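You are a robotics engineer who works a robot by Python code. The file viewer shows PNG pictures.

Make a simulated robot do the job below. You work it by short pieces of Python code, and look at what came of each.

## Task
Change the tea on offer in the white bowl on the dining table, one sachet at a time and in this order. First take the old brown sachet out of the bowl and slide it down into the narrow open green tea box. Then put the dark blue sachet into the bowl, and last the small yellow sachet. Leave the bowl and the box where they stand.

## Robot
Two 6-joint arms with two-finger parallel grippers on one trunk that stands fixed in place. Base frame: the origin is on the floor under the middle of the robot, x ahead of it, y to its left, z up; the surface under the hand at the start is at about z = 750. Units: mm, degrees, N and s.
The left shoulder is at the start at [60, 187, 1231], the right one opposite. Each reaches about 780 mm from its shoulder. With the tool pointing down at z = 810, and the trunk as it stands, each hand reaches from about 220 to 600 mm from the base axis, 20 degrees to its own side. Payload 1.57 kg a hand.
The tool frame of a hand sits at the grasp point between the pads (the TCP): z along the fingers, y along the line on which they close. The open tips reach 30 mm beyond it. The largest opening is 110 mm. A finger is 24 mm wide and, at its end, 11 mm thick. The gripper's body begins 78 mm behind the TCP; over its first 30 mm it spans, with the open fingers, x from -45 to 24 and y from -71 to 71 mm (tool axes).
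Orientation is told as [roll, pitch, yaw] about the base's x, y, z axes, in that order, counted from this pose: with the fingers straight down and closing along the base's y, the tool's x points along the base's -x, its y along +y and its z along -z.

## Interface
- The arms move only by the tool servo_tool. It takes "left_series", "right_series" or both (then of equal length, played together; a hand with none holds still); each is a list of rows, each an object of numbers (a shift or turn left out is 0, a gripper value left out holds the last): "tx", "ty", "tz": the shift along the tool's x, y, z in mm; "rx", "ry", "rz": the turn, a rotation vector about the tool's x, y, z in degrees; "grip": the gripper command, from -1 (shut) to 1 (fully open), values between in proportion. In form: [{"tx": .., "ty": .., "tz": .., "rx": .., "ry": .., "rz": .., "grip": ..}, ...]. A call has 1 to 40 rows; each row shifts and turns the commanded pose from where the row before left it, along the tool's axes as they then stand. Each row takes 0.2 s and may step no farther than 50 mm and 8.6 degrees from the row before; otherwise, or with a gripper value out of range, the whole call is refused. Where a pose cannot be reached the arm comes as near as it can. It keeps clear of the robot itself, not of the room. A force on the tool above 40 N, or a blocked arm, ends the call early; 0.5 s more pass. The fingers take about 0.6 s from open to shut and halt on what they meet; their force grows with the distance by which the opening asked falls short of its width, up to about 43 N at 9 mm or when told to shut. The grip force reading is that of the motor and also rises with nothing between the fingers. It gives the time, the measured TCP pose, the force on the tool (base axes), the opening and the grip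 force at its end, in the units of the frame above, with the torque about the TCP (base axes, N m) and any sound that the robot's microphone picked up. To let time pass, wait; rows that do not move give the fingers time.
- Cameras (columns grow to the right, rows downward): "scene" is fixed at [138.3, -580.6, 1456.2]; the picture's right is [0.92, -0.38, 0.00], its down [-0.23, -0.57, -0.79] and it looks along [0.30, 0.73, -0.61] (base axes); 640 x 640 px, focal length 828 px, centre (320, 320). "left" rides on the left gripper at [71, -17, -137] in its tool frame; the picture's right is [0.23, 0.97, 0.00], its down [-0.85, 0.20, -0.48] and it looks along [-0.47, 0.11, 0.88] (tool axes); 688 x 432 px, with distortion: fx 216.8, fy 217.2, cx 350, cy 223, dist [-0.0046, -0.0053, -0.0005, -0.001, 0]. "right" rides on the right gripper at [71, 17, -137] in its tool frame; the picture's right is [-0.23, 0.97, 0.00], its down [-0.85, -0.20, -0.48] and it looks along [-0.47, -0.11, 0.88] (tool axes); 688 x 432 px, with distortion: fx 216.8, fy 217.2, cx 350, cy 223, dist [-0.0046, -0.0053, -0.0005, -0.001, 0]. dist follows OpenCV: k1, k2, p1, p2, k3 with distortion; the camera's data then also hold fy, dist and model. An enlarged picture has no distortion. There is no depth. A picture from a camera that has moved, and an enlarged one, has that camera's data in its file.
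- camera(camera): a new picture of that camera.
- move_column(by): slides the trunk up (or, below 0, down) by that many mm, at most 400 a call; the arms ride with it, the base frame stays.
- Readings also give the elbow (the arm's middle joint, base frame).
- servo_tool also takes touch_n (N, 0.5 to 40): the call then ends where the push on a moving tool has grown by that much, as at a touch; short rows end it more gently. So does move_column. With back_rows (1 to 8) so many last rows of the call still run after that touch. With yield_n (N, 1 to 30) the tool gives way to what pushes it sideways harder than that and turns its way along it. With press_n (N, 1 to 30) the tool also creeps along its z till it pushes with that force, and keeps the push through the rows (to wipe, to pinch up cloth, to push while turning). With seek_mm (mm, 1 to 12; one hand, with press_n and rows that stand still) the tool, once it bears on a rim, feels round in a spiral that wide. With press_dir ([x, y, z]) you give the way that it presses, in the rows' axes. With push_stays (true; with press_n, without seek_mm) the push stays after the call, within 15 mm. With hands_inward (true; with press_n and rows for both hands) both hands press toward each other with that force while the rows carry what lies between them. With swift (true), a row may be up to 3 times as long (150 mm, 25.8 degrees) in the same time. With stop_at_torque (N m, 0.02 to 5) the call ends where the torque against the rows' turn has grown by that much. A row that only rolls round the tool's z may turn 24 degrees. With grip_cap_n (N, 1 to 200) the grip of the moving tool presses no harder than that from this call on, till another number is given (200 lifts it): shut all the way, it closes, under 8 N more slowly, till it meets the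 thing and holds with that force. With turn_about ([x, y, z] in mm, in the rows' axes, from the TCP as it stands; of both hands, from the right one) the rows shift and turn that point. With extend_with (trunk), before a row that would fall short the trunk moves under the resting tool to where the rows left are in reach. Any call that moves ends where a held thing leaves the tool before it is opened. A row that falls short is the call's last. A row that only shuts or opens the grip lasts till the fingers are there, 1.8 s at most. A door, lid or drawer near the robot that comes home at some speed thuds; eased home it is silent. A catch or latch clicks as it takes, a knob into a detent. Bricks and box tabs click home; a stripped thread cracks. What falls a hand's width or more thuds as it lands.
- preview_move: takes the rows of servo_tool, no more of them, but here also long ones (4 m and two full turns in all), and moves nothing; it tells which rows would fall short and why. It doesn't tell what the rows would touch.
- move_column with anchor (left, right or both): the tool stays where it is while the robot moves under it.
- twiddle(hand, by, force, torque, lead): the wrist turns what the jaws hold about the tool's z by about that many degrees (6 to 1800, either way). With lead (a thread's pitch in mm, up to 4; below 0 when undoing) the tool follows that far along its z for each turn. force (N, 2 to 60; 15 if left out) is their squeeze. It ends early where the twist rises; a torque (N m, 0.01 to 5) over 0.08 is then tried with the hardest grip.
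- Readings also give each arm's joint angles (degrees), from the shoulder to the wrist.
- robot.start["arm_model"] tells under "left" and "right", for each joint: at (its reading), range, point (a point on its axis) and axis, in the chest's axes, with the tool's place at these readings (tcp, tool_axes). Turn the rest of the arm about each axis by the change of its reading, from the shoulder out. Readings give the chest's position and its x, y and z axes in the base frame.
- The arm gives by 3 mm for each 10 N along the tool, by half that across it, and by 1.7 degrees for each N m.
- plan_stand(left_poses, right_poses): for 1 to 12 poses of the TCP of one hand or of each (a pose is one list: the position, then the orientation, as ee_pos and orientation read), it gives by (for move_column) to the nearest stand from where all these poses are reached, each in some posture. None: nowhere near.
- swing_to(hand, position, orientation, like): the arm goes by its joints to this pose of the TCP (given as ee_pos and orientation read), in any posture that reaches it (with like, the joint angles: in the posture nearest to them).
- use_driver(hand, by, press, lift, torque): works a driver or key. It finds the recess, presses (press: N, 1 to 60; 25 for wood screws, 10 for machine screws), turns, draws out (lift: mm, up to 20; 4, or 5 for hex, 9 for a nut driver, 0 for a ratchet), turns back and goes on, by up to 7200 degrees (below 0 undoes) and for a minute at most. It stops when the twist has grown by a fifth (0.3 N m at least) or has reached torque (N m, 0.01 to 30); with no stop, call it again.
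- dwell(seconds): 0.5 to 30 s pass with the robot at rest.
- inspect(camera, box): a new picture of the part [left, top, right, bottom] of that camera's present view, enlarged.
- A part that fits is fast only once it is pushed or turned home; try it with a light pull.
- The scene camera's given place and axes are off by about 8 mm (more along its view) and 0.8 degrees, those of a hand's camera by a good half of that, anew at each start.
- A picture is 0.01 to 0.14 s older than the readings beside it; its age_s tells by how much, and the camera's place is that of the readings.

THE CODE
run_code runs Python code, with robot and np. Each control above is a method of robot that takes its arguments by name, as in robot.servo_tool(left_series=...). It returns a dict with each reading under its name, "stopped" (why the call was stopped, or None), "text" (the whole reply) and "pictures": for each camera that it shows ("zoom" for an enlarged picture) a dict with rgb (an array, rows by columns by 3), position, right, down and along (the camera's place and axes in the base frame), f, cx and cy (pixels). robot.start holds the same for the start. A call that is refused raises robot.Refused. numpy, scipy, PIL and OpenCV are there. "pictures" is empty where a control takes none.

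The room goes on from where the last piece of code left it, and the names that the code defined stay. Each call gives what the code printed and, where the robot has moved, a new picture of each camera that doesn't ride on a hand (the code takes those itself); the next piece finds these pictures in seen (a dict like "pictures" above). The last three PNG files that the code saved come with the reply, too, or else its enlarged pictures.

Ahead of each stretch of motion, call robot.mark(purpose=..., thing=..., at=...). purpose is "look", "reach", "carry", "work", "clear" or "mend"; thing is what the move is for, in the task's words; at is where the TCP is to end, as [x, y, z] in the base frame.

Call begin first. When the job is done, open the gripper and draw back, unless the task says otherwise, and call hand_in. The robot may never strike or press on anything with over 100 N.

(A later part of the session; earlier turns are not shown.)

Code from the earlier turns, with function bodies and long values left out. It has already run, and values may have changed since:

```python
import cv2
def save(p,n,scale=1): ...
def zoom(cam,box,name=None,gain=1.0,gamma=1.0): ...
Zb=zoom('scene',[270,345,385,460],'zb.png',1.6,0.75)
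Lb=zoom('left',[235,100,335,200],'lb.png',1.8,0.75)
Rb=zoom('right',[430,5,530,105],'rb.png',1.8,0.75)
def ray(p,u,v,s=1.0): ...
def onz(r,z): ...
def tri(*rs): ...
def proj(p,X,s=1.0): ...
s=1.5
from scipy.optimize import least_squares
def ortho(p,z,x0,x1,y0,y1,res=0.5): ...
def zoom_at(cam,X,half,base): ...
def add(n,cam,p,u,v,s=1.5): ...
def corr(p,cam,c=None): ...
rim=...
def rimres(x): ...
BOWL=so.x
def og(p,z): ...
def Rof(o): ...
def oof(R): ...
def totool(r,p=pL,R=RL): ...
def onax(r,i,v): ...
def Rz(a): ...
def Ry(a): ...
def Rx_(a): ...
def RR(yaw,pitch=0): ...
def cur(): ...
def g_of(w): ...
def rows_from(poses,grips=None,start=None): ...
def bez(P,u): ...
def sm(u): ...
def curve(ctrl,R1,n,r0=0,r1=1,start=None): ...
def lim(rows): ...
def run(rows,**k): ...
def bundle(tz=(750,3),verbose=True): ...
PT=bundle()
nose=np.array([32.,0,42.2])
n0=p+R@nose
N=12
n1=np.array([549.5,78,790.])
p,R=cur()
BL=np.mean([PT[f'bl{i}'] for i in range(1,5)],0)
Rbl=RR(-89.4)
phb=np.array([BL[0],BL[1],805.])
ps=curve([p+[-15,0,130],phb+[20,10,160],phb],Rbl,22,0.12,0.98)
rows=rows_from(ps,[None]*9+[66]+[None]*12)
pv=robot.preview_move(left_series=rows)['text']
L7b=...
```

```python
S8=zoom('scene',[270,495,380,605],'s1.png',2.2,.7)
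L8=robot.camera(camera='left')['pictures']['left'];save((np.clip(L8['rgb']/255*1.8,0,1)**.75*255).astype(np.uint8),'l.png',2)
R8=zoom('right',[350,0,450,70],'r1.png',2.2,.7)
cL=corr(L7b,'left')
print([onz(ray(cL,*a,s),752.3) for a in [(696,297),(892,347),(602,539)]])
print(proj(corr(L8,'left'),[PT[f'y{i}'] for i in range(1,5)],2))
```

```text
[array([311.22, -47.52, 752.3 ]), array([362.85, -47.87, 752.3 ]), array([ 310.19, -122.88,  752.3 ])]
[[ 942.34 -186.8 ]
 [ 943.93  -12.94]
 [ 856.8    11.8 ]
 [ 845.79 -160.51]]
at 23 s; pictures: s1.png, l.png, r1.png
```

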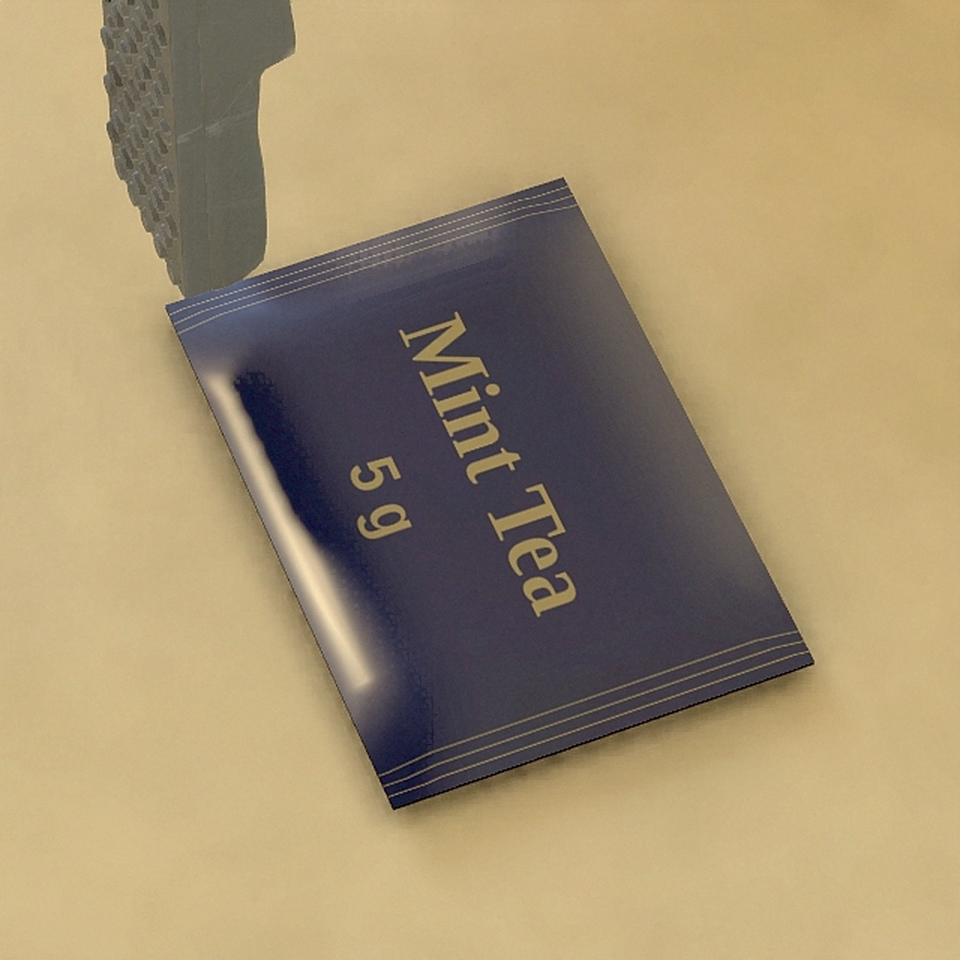

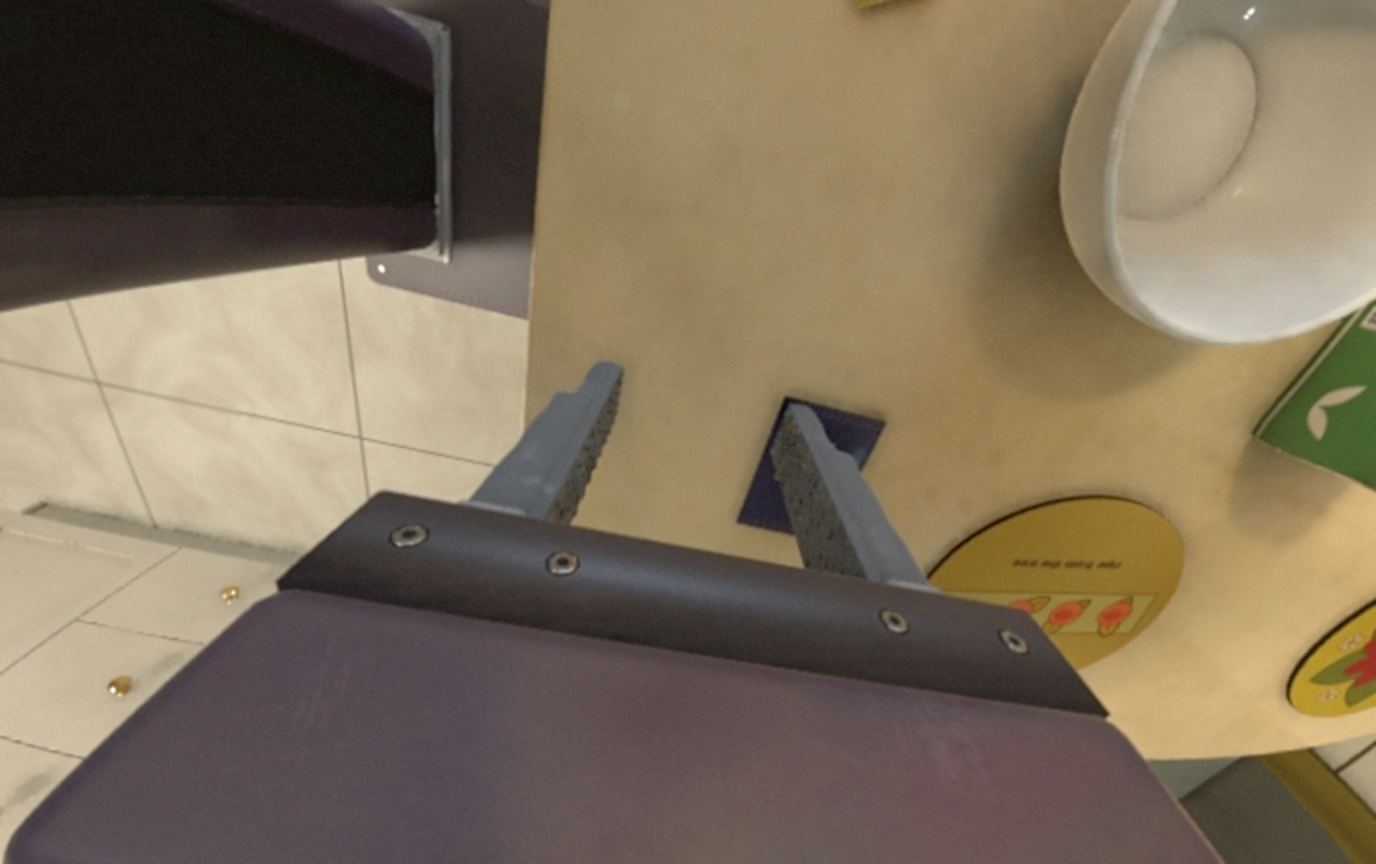

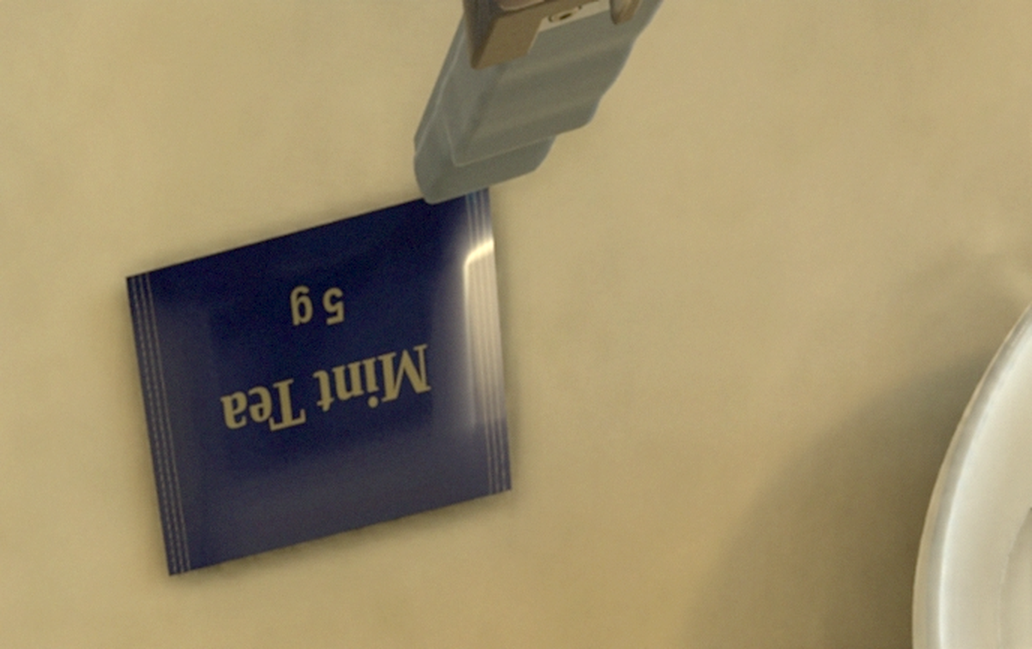

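```python
cS,cR=corr(S8,'scene'),corr(R8,'right')
B=[tri(ray(cS,165,304,s),ray(cR,488,186,s),ray(cL,696,297,s)),tri(ray(cS,564,178,s),ray(cR,511,489,s),ray(cL,892,347,s)),tri(ray(cS,814,662,s),ray(cR,169,575,s)),tri(ray(cS,393,808,s),ray(cR,126,277,s),ray(cL,602,539,s))]
print(B);B=np.array([b[0] for b in B]);BL=B.mean(0)
d=B[1]-B[0]+B[2]-B[3];ang=np.degrees(np.arctan2(d[1],d[0]));print(BL,ang)
Rbl=RR(-90+ang);p,R=cur()
tgt=np.array([BL[0],BL[1],793.])
ps=curve([(p+tgt)/2*[1,1,0]+[0,0,808],tgt+[0,0,15],tgt],Rbl,7)
robot.mark(purpose='reach',thing='dark blue sachet',at=[float(BL[0]),float(BL[1]),781.])
r=run(rows_from(ps))
L9=zoom('left',[225,120,465,290],'l1b.png',2.2,.7)
S9=zoom('scene',[255,470,395,610],'s1.png',2.2,.7)
print(proj(corr(L9,'left'),B,1.5))
```

```text
[(array([311.7, -47.9, 751.5]), [0.3, 0.3, 0.3]), (array([363.4, -48.7, 751.3]), [0.5, 0.7, 0.5]), (array([ 361.9, -125.4,  752.9]), [0.3, 0.3]), (array([ 310.3, -123.9,  751.6]), [0.4, 0.7, 0.4])]
[336.82 -86.47 751.82] -1.2754939307592965
t: 24.3
left_ee_pos: [337.2, -86.6, 792.0]
left_orientation: [-0.3, 0.0, -91.6]
left_ft_force: [0.7, -0.7, 1.3]
left_moment: [0.0, -0.02, -0.01]
left_gripper_width: 66.2
left_grip_force: 0.0
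left_joint angles: [-44.5, 76.4, 0.0, 87.1, 0.6, 16.5, -47.6]
left_elbow: [263.8, -12.0, 1264.3]
left joints allow a turn about the tool's z of: [120.0, -220.0]
chest position: [1.7, -0.9, 1231.6]
[[449.13 116.56]
 [695.17 175.13]
 [597.67 478.73]
 [392.93 432.73]]
at 24 s; pictures: scene, l1b.png, s1.png
```

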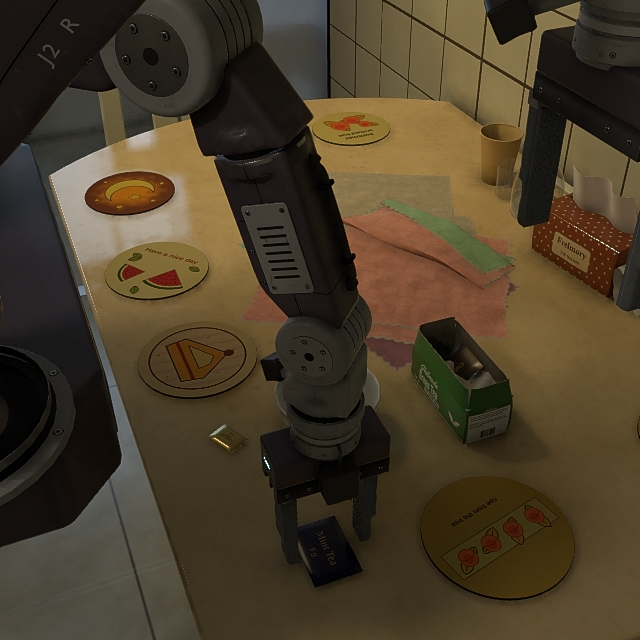

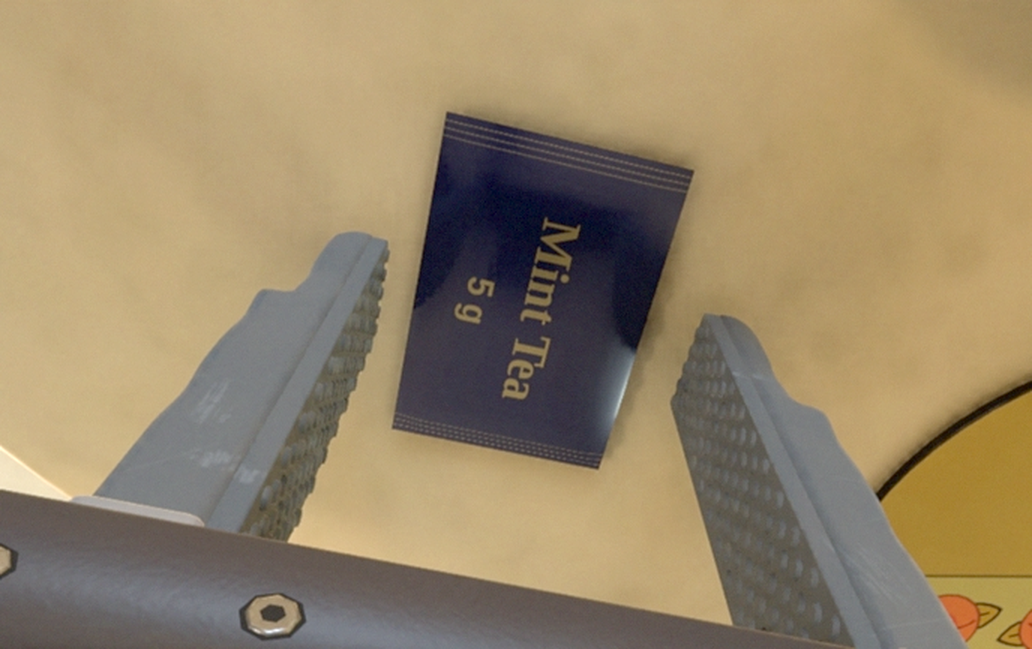

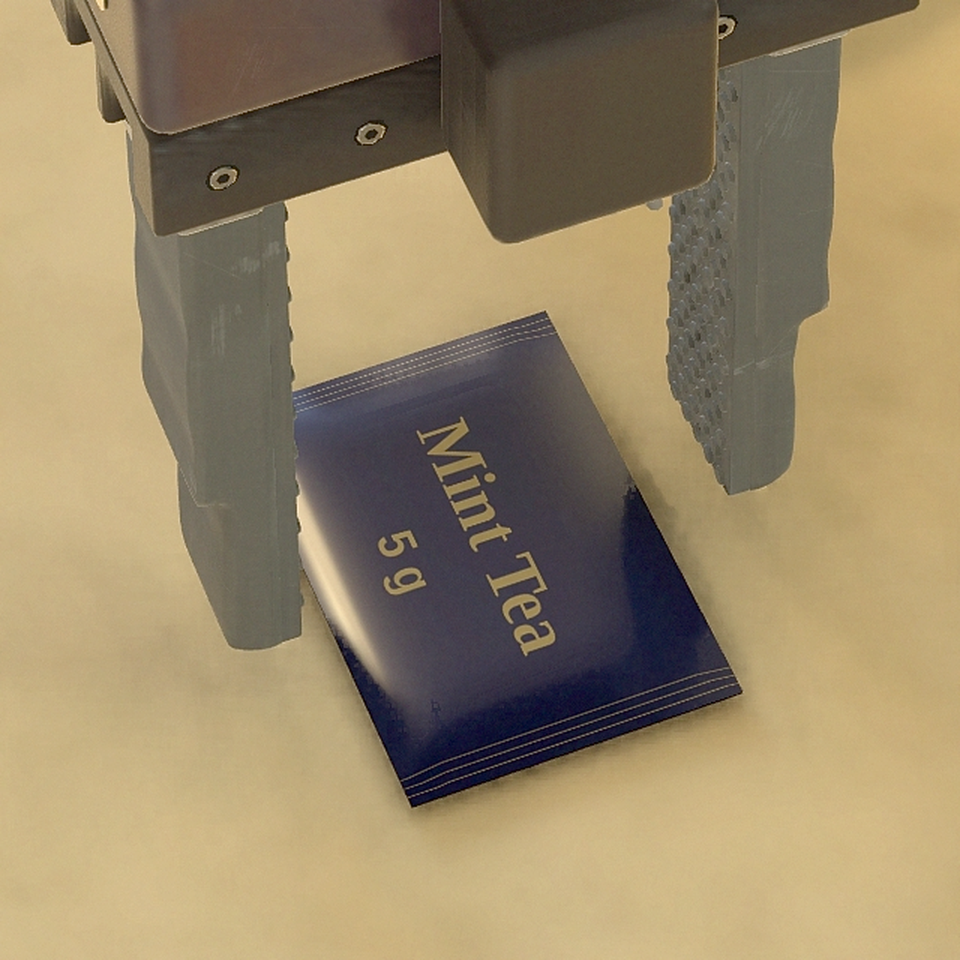

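```python
p,R=cur();Rbl=RR(-91)
zs=[788,785,783.5,782.3,781.3,780.5,779.7,779,778.3]
ps=[(np.array([336.8,-85.6,z]),Rbl) for z in zs]
r=run(rows_from(ps),touch_n=2)
L9=zoom('left',[225,120,465,290],'l1b.png',2.2,.7)
S9=zoom('scene',[270,495,380,605],'s1.png',2.2,.7)
```

```text
t: 26.7
left_ee_pos: [337.0, -86.0, 780.4]
left_orientation: [0.2, -0.2, -91.0]
left_ft_force: [1.2, -0.3, 1.0]
left_moment: [0.0, 0.02, 0.03]
left_gripper_width: 66.2
left_grip_force: 0.0
left_joint angles: [-44.5, 78.3, 0.0, 86.3, 0.0, 15.1, -46.5]
left_elbow: [263.6, -14.5, 1258.3]
left joints allow a turn about the tool's z of: [130.0, -220.0]
chest position: [1.7, -0.9, 1231.6]
stopped in row 9 (left hand): the force on the tool changed by as much as was asked; the commanded pose now lies on the row's line, as far along as the tool got
at 27 s; pictures: scene, l1b.png, s1.png
```

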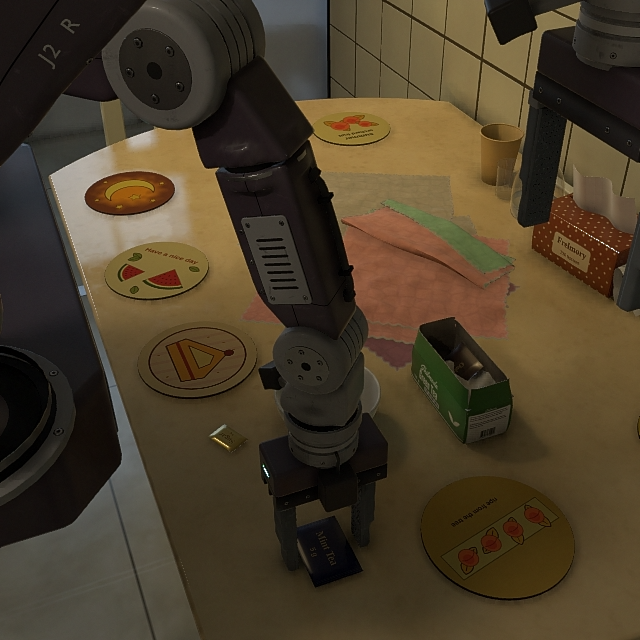

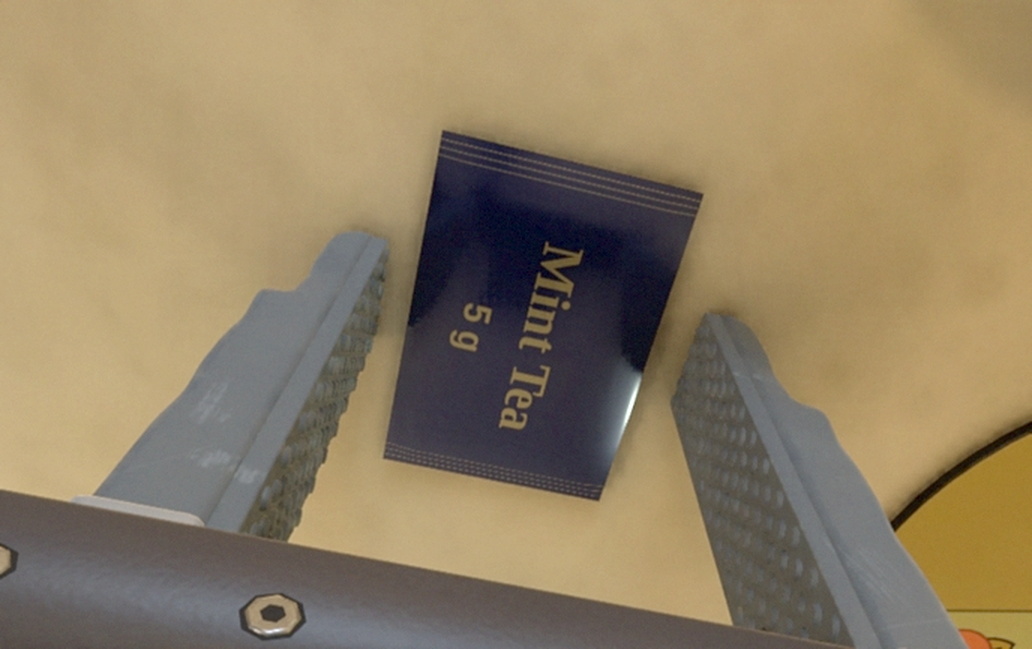

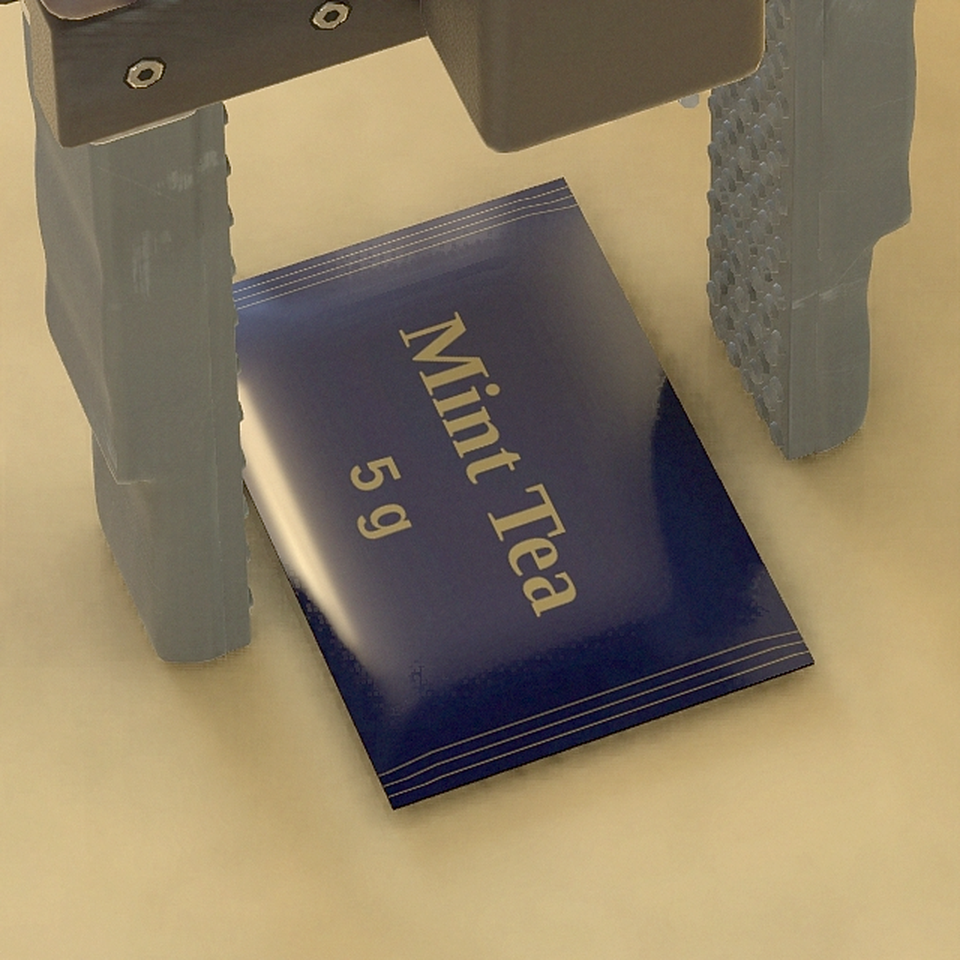

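```python
r=run([{'grip':-1}],grip_cap_n=8)
L10=zoom('left',[225,120,465,290],'l1b.png',2.2,.7)
S10=zoom('scene',[270,495,380,605],'s1.png',2.2,.7)
```

```text
t: 28.2
left_ee_pos: [337.1, -85.7, 780.4]
left_orientation: [0.3, -0.1, -90.7]
left_ft_force: [-0.3, 0.0, 1.4]
left_mean force: [0.08, -0.17, 0.51]
left_moment: [0.08, -0.03, 0.02]
left_gripper_width: 51.5
left_grip_force: 5.3
left_joint angles: [-44.6, 78.3, 0.0, 86.3, -0.6, 15.0, -45.6]
left_elbow: [265.1, -14.8, 1257.0]
left joints allow a turn about the tool's z of: [130.0, -220.0]
chest position: [1.4, -0.9, 1231.6]
at 28 s; pictures: scene, l1b.png, s1.png
```

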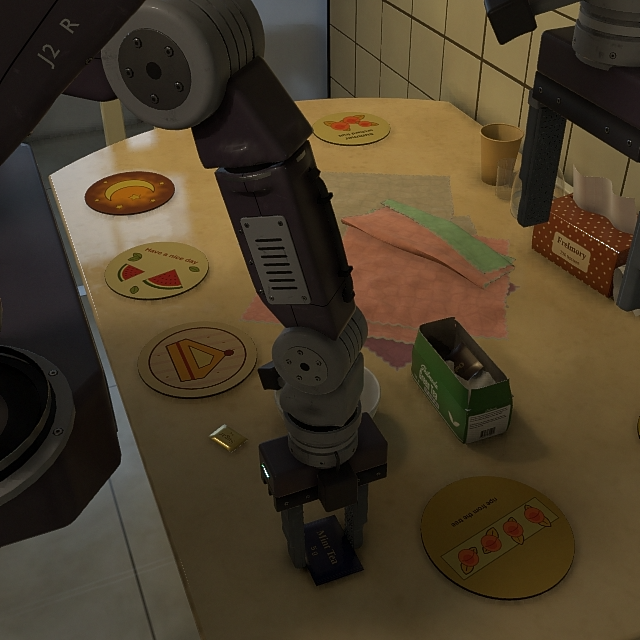

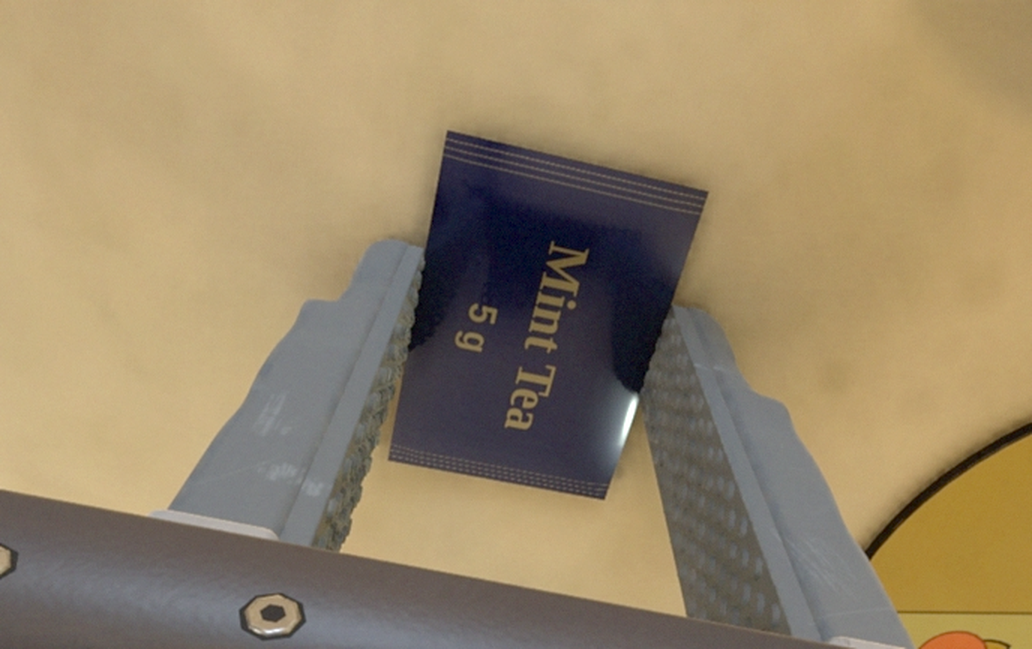

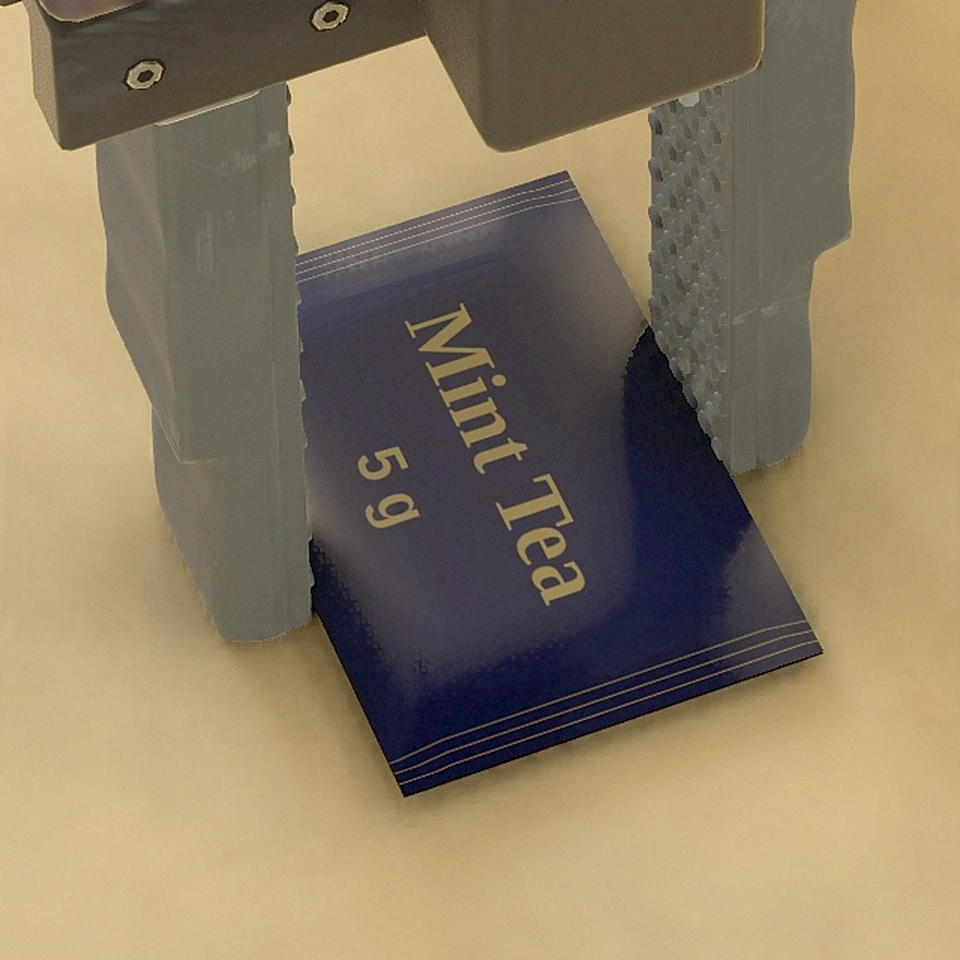

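```python
cZb,cRb,cLb=corr(Zb,'scene'),corr(Rb,'right'),corr(Lb,'left')
rim={'s':(cZb,rim['s'][1]),'l':(cLb,rim['l'][1]),'r':(cRb,rim['r'][1])}
BOWL=least_squares(rimres,BOWL,loss='soft_l1').x;print(BOWL)
p,R=cur();tgt=np.array([BOWL[0],BOWL[1],848.]);Rw=RR(-64)
ps=curve([p+[0,0,115],tgt+[-5,-10,55],tgt],Rw,16,0.12,0.95)
for q,Q in ps: print(q-[0,0,30],round(np.hypot(*(q[:2]-BOWL[:2]))))
robot.mark(purpose='carry',thing='dark blue sachet',at=[float(BOWL[0]),float(BOWL[1]),807.])
r=run(rows_from(ps))
L11=zoom('left',[225,110,465,290],'l1b.png',2.2,.7)
S11=zoom('scene',[250,310,410,470],'s1.png',2.2,.7)
th=np.linspace(0,2*np.pi,60);circ=np.stack([BOWL[0]+BOWL[3]*np.cos(th),BOWL[1]+BOWL[3]*np.sin(th),0*th+BOWL[2]],1)
def over(name,pic,cam,pts):
    im=cv2.imread(name)
    for u,v in proj(corr(pic,cam),pts,1.5): cv2.circle(im,(int(round(u)),int(round(v))),2,(0,0,255),-1)
    cv2.imwrite(name,im)
p,R=cur();hs=p+np.array([[a*38,b*26,28] for a in(-1,1) for b in(-1,1)])@R.T
over('l1b.png',L11,'left',np.vstack([circ,hs]));over('s1.png',S11,'scene',np.vstack([circ,hs]))
```

```text
[410.23  80.43 807.38  61.79]
[337.13 -85.64 754.23] 181
[337.47 -84.86 764.63] 181
[338.74 -81.95 779.53] 177
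[341.59 -75.42 796.61] 170
[346.46 -64.27 813.64] 158
[353.4  -48.38 828.72] 141
[362.08 -28.55 840.44] 119
[371.79  -6.38 847.95] 95
[381.63  16.04 851.03] 70
[390.68  36.63 849.99] 48
[398.2   53.66 845.61] 29
[403.76  66.2  839.03] 16
[407.33  74.17 831.59] 7
[409.24  78.36 824.74] 2
[410.03  80.04 819.83] 0
[410.23  80.43 818.  ] 0
t: 31.6
left_ee_pos: [410.0, 81.4, 847.7]
left_orientation: [0.1, -0.1, -64.2]
left_ft_force: [0.3, 0.3, -0.4]
left_moment: [0.01, 0.01, 0.01]
left_gripper_width: 51.5
left_grip_force: 5.4
left_joint angles: [-16.8, 63.8, 0.0, 102.4, 0.2, 13.6, -47.5]
left_elbow: [319.9, 109.2, 1327.2]
left joints allow a turn about the tool's z of: [120.0, -220.0]
chest position: [2.4, -0.3, 1232.2]
at 32 s; pictures: scene, l1b.png, s1.png
```

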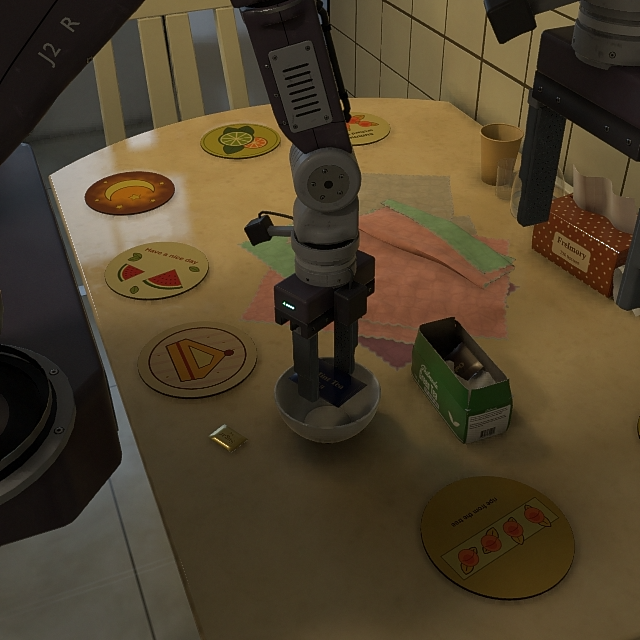

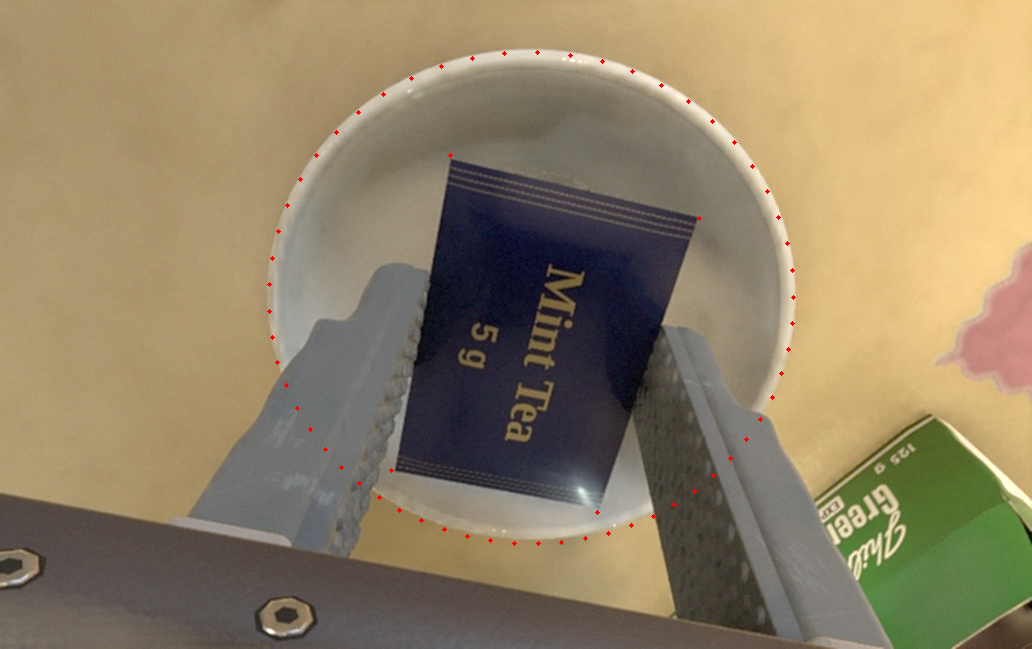

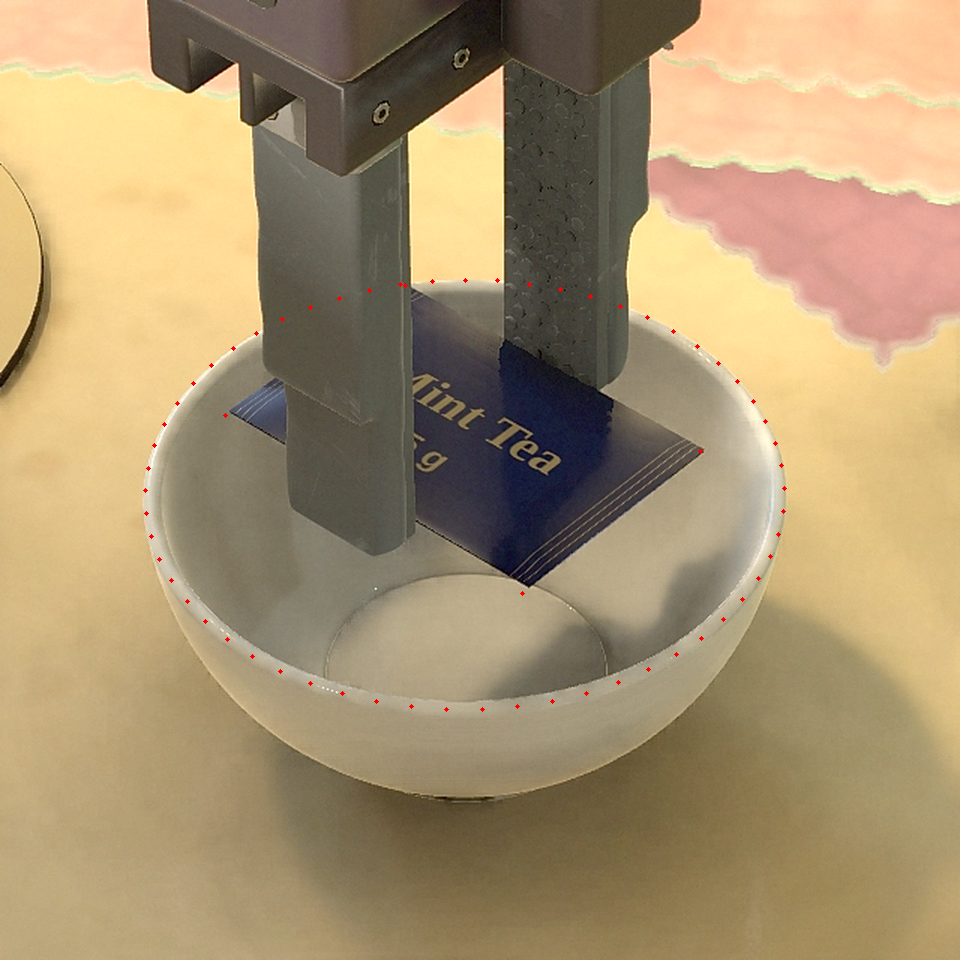

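```python
p,R=cur();tgt=np.array([BOWL[0],BOWL[1],807.3])
ps=[(p+(tgt-p)*u,Rw) for u in np.linspace(0,1,10)[1:]]
r=run(rows_from(ps),touch_n=2)
p,R=cur()
if p[2]<811:
    robot.mark(purpose='clear',thing='dark blue sachet',at=[float(v) for v in p])
    r=run([{'grip':g_of(58)}])
L12=zoom('left',[225,110,465,290],'l1b.png',2.2,.7)
S12=zoom('scene',[250,310,410,470],'s1.png',2.2,.7)
Sy=zoom('scene',[175,385,280,490],'s2.png',1.8,.75)
print(proj(corr(Sy,'scene'),[PT[f'y{i}'] for i in range(1,5)],1.5))
```

```text
t: 33.8
left_ee_pos: [410.3, 80.3, 807.2]
left_orientation: [0.1, -0.1, -64.2]
left_ft_force: [0.5, 0.4, -0.5]
left_moment: [0.03, 0.03, -0.02]
left_gripper_width: 51.5
left_grip_force: 5.4
left_joint angles: [-17.0, 71.5, 0.0, 97.0, 0.1, 11.3, -47.2]
left_elbow: [327.6, 105.5, 1292.6]
left joints allow a turn about the tool's z of: [120.0, -220.0]
chest position: [2.5, -0.4, 1232.2]
t: 34.4
left_ee_pos: [410.2, 80.4, 807.5]
left_orientation: [0.1, 0.0, -64.2]
left_ft_force: [-0.2, 0.4, -0.4]
left_mean force: [0.06, 0.16, 0.03]
left_moment: [0.0, -0.07, 0.01]
left_gripper_width: 58.2
left_grip_force: 0.1
left_joint angles: [-17.0, 71.5, 0.0, 97.0, 0.2, 11.4, -47.2]
left_elbow: [327.6, 105.5, 1292.6]
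left joints allow a turn about the tool's z of: [120.0, -220.0]
chest position: [2.4, -0.4, 1232.2]
[[452.8  356.86]
 [666.39 497.3 ]
 [515.35 619.02]
 [301.28 475.01]]
at 34 s; pictures: scene, l1b.png, s1.png, s2.png
```

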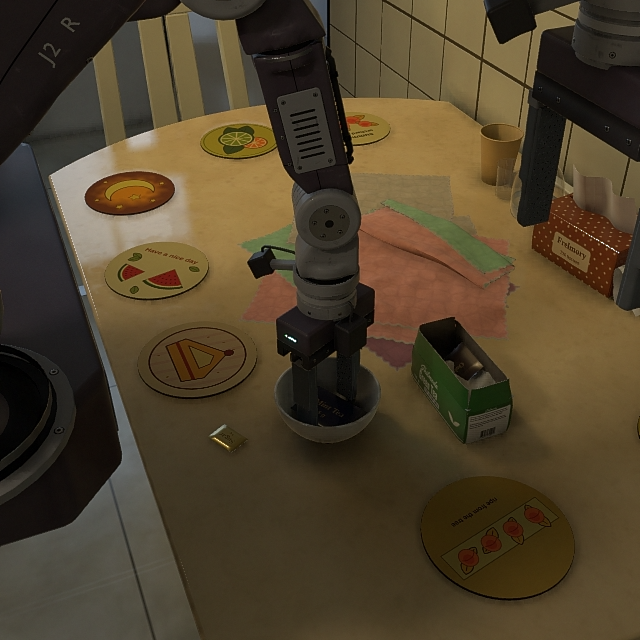

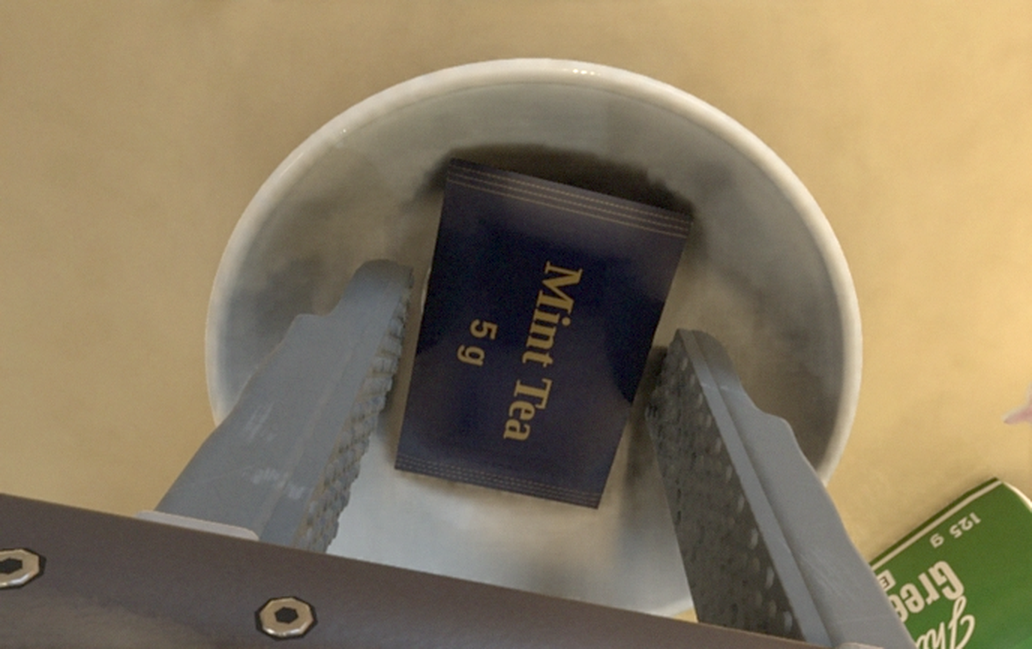

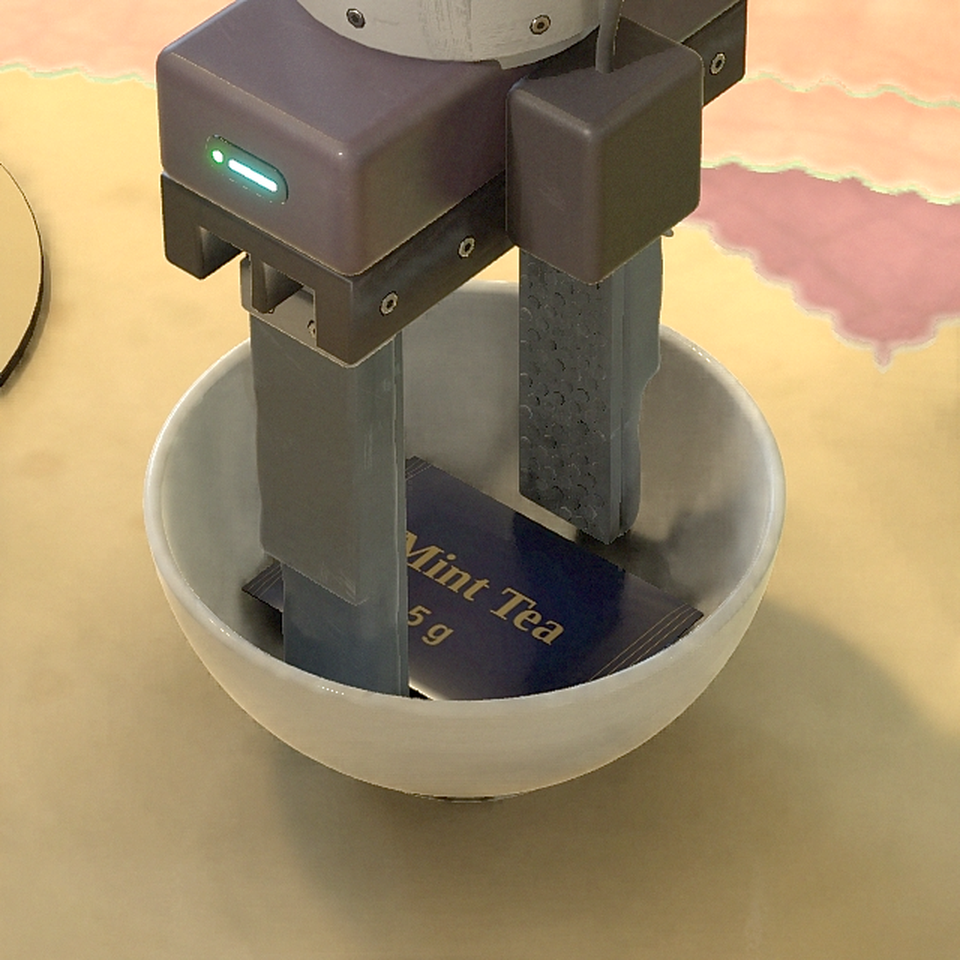

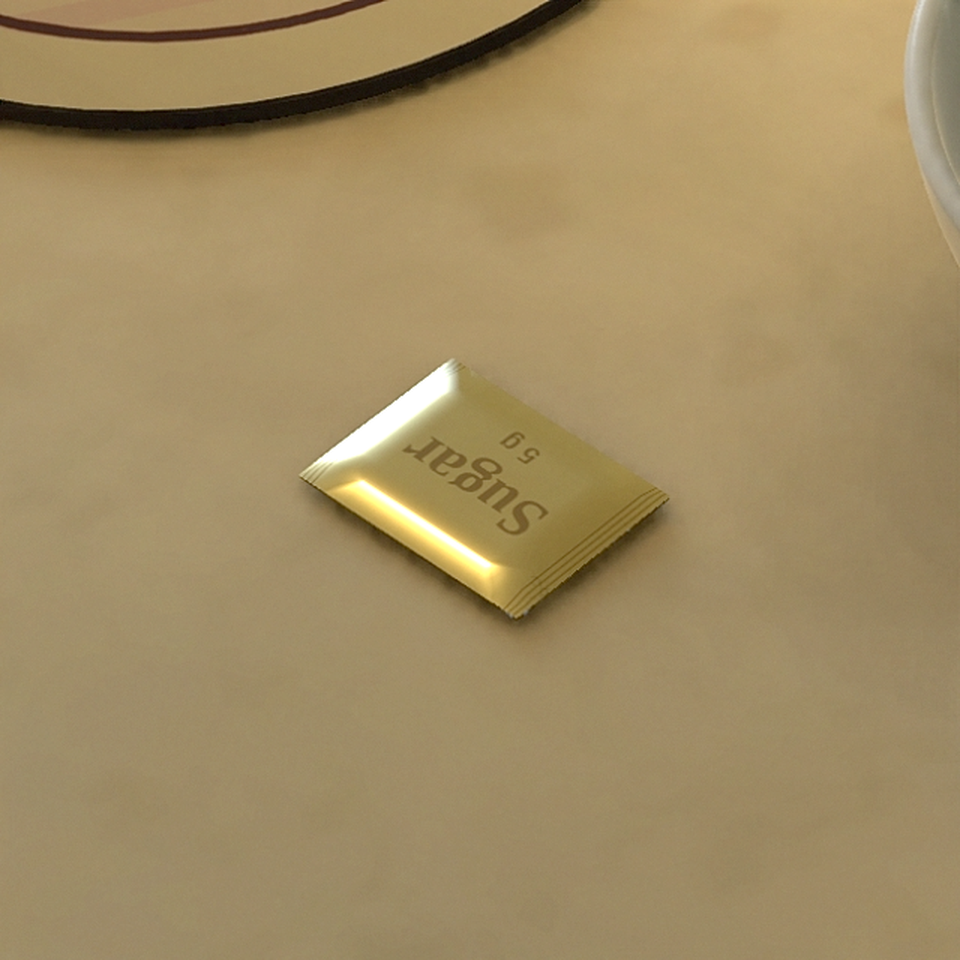

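```python
Y=np.array([PT[f'y{i}'] for i in range(1,5)]);YC=Y.mean(0);d=Y[1]-Y[0]+Y[2]-Y[3];ya=np.degrees(np.arctan2(d[1],d[0]));print(YC,ya)
Ry_=RR(ya);p,R=cur();tgt=np.array([YC[0],YC[1],797.])
ps=curve([[p[0],p[1],880],[(p[0]+tgt[0])/2-15,(p[1]+tgt[1])/2+3,885],[tgt[0],tgt[1],890],tgt],Ry_,15,0.15,0.9)
for q,Q in ps: print(q-[0,0,30],round(np.hypot(*(q[:2]-BOWL[:2]))))
rows=rows_from(ps,[None]*4+[52,46,42]+[None]*8)
pv=robot.preview_move(left_series=rows)['text'];print(pv)
if 'every row' in pv:
    robot.mark(purpose='reach',thing='small yellow sachet',at=[float(YC[0]),float(YC[1]),780.5])
    r=run(rows)
    L13=zoom('left',[255,130,435,260],'l1b.png',2.2,.7)
    S13=zoom('scene',[160,360,300,500],'s1.png',1.8,.75)
    over('l1b.png',L13,'left',Y);over('s1.png',S13,'scene',Y)
```

```text
[292.96 106.83 751.52] -62.636194959980024
[410.13  80.42 781.13] 0
[409.2   80.62 790.67] 1
[405.88  81.35 803.56] 4
[398.76  82.93 817.21] 12
[387.33  85.47 829.42] 23
[372.16  88.85 838.63] 39
[354.82  92.74 843.81] 57
[337.31  96.69 844.27] 75
[321.63 100.24 839.64] 91
[309.19 103.08 830.01] 104
[300.63 105.05 816.12] 112
[295.72 106.18 799.75] 117
[293.57 106.68 783.73] 120
[293.   106.82 771.64] 120
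[292.96 106.83 767.  ] 120
every row is in reach
t: 37.8
left_ee_pos: [292.6, 105.3, 796.8]
left_orientation: [-0.2, 0.4, -62.5]
left_ft_force: [0.1, -0.6, 0.5]
left_moment: [-0.01, 0.01, 0.0]
left_gripper_width: 42.1
left_grip_force: 0.1
left_joint angles: [-19.4, 71.3, 0.0, 124.1, 0.1, -15.1, -43.3]
left_elbow: [323.9, 93.8, 1291.5]
left joints allow a turn about the tool's z of: [130.0, -210.0]
chest position: [2.1, -0.4, 1232.2]
at 38 s; pictures: scene, l1b.png, s1.png
```

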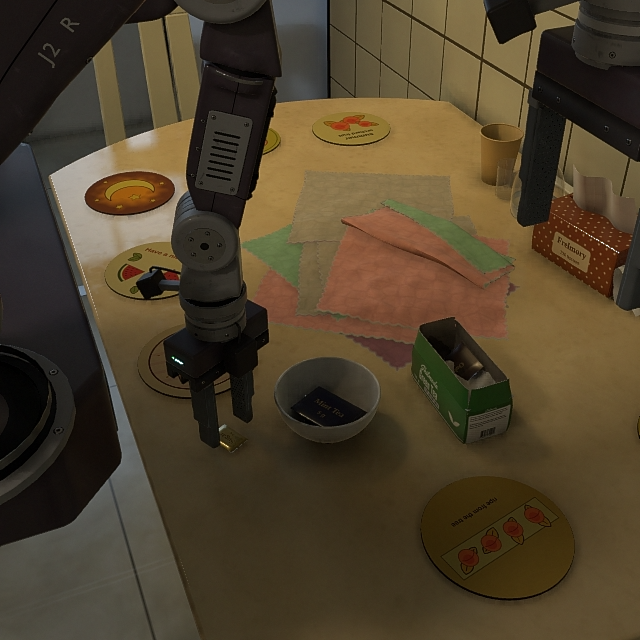

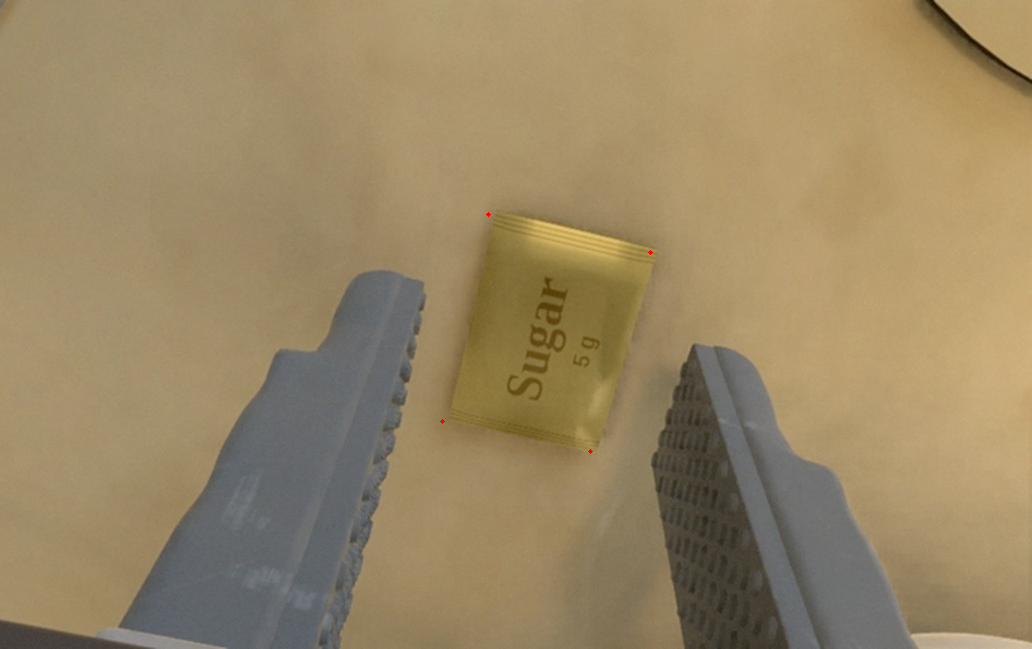

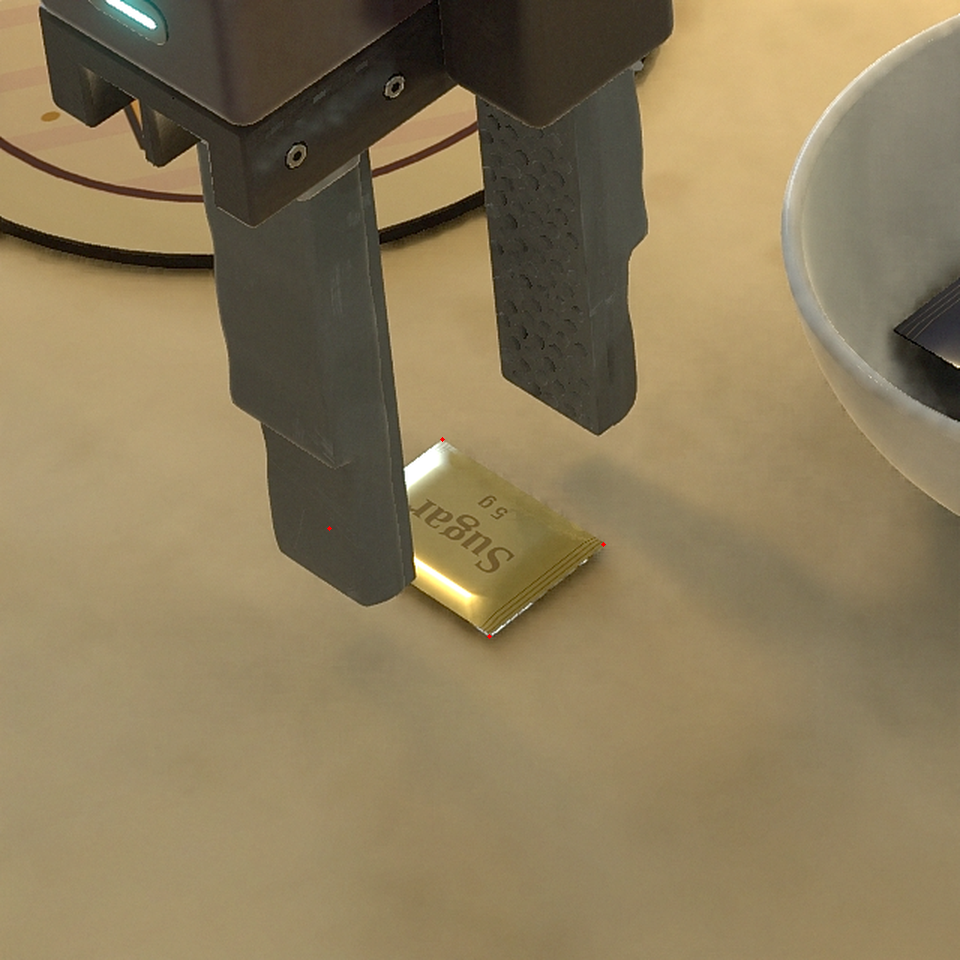

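```python
p,R=cur()
zs=[792,788,785,783.5,782.3,781.3,780.5,779.7,779,778.3]
ps=[(np.array([p[0]+0.7,p[1]+1.0,z]),R) for z in zs]
r=run(rows_from(ps),touch_n=2)
if cur()[0][2]<781.3:
    r=run([{'grip':-1}],grip_cap_n=8)
L14=zoom('left',[255,130,435,260],'l1b.png',2.2,.7)
S14=zoom('scene',[175,385,280,490],'s1.png',1.8,.75)
```

```text
t: 40.6
left_ee_pos: [294.4, 106.5, 780.2]
left_orientation: [-0.2, 0.3, -62.5]
left_ft_force: [0.1, 1.0, -0.1]
left_moment: [-0.01, 0.0, 0.01]
left_gripper_width: 42.1
left_grip_force: 0.2
left_joint angles: [-19.0, 74.7, 0.0, 121.3, 0.1, -15.8, -43.8]
left_elbow: [328.9, 93.1, 1274.5]
left joints allow a turn about the tool's z of: [130.0, -210.0]
chest position: [2.1, -0.4, 1232.2]
stopped in row 10 (left hand): the force on the tool changed by as much as was asked; the commanded pose now lies on the row's line, as far along as the tool got
t: 42.4
left_ee_pos: [293.3, 106.1, 779.5]
left_orientation: [-0.1, 0.2, -62.2]
left_ft_force: [-0.7, 0.8, 1.7]
left_mean force: [-0.08, 0.02, 0.93]
left_moment: [0.0, 0.0, 0.03]
left_gripper_width: 27.1
left_grip_force: 10.5
left_joint angles: [-19.1, 74.9, 0.0, 121.2, 0.2, -15.9, -43.4]
left_elbow: [330.2, 94.2, 1275.3]
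left joints allow a turn about the tool's z of: [130.0, -210.0]
chest position: [1.9, -0.4, 1232.2]
at 42 s; pictures: scene, l1b.png, s1.png
```

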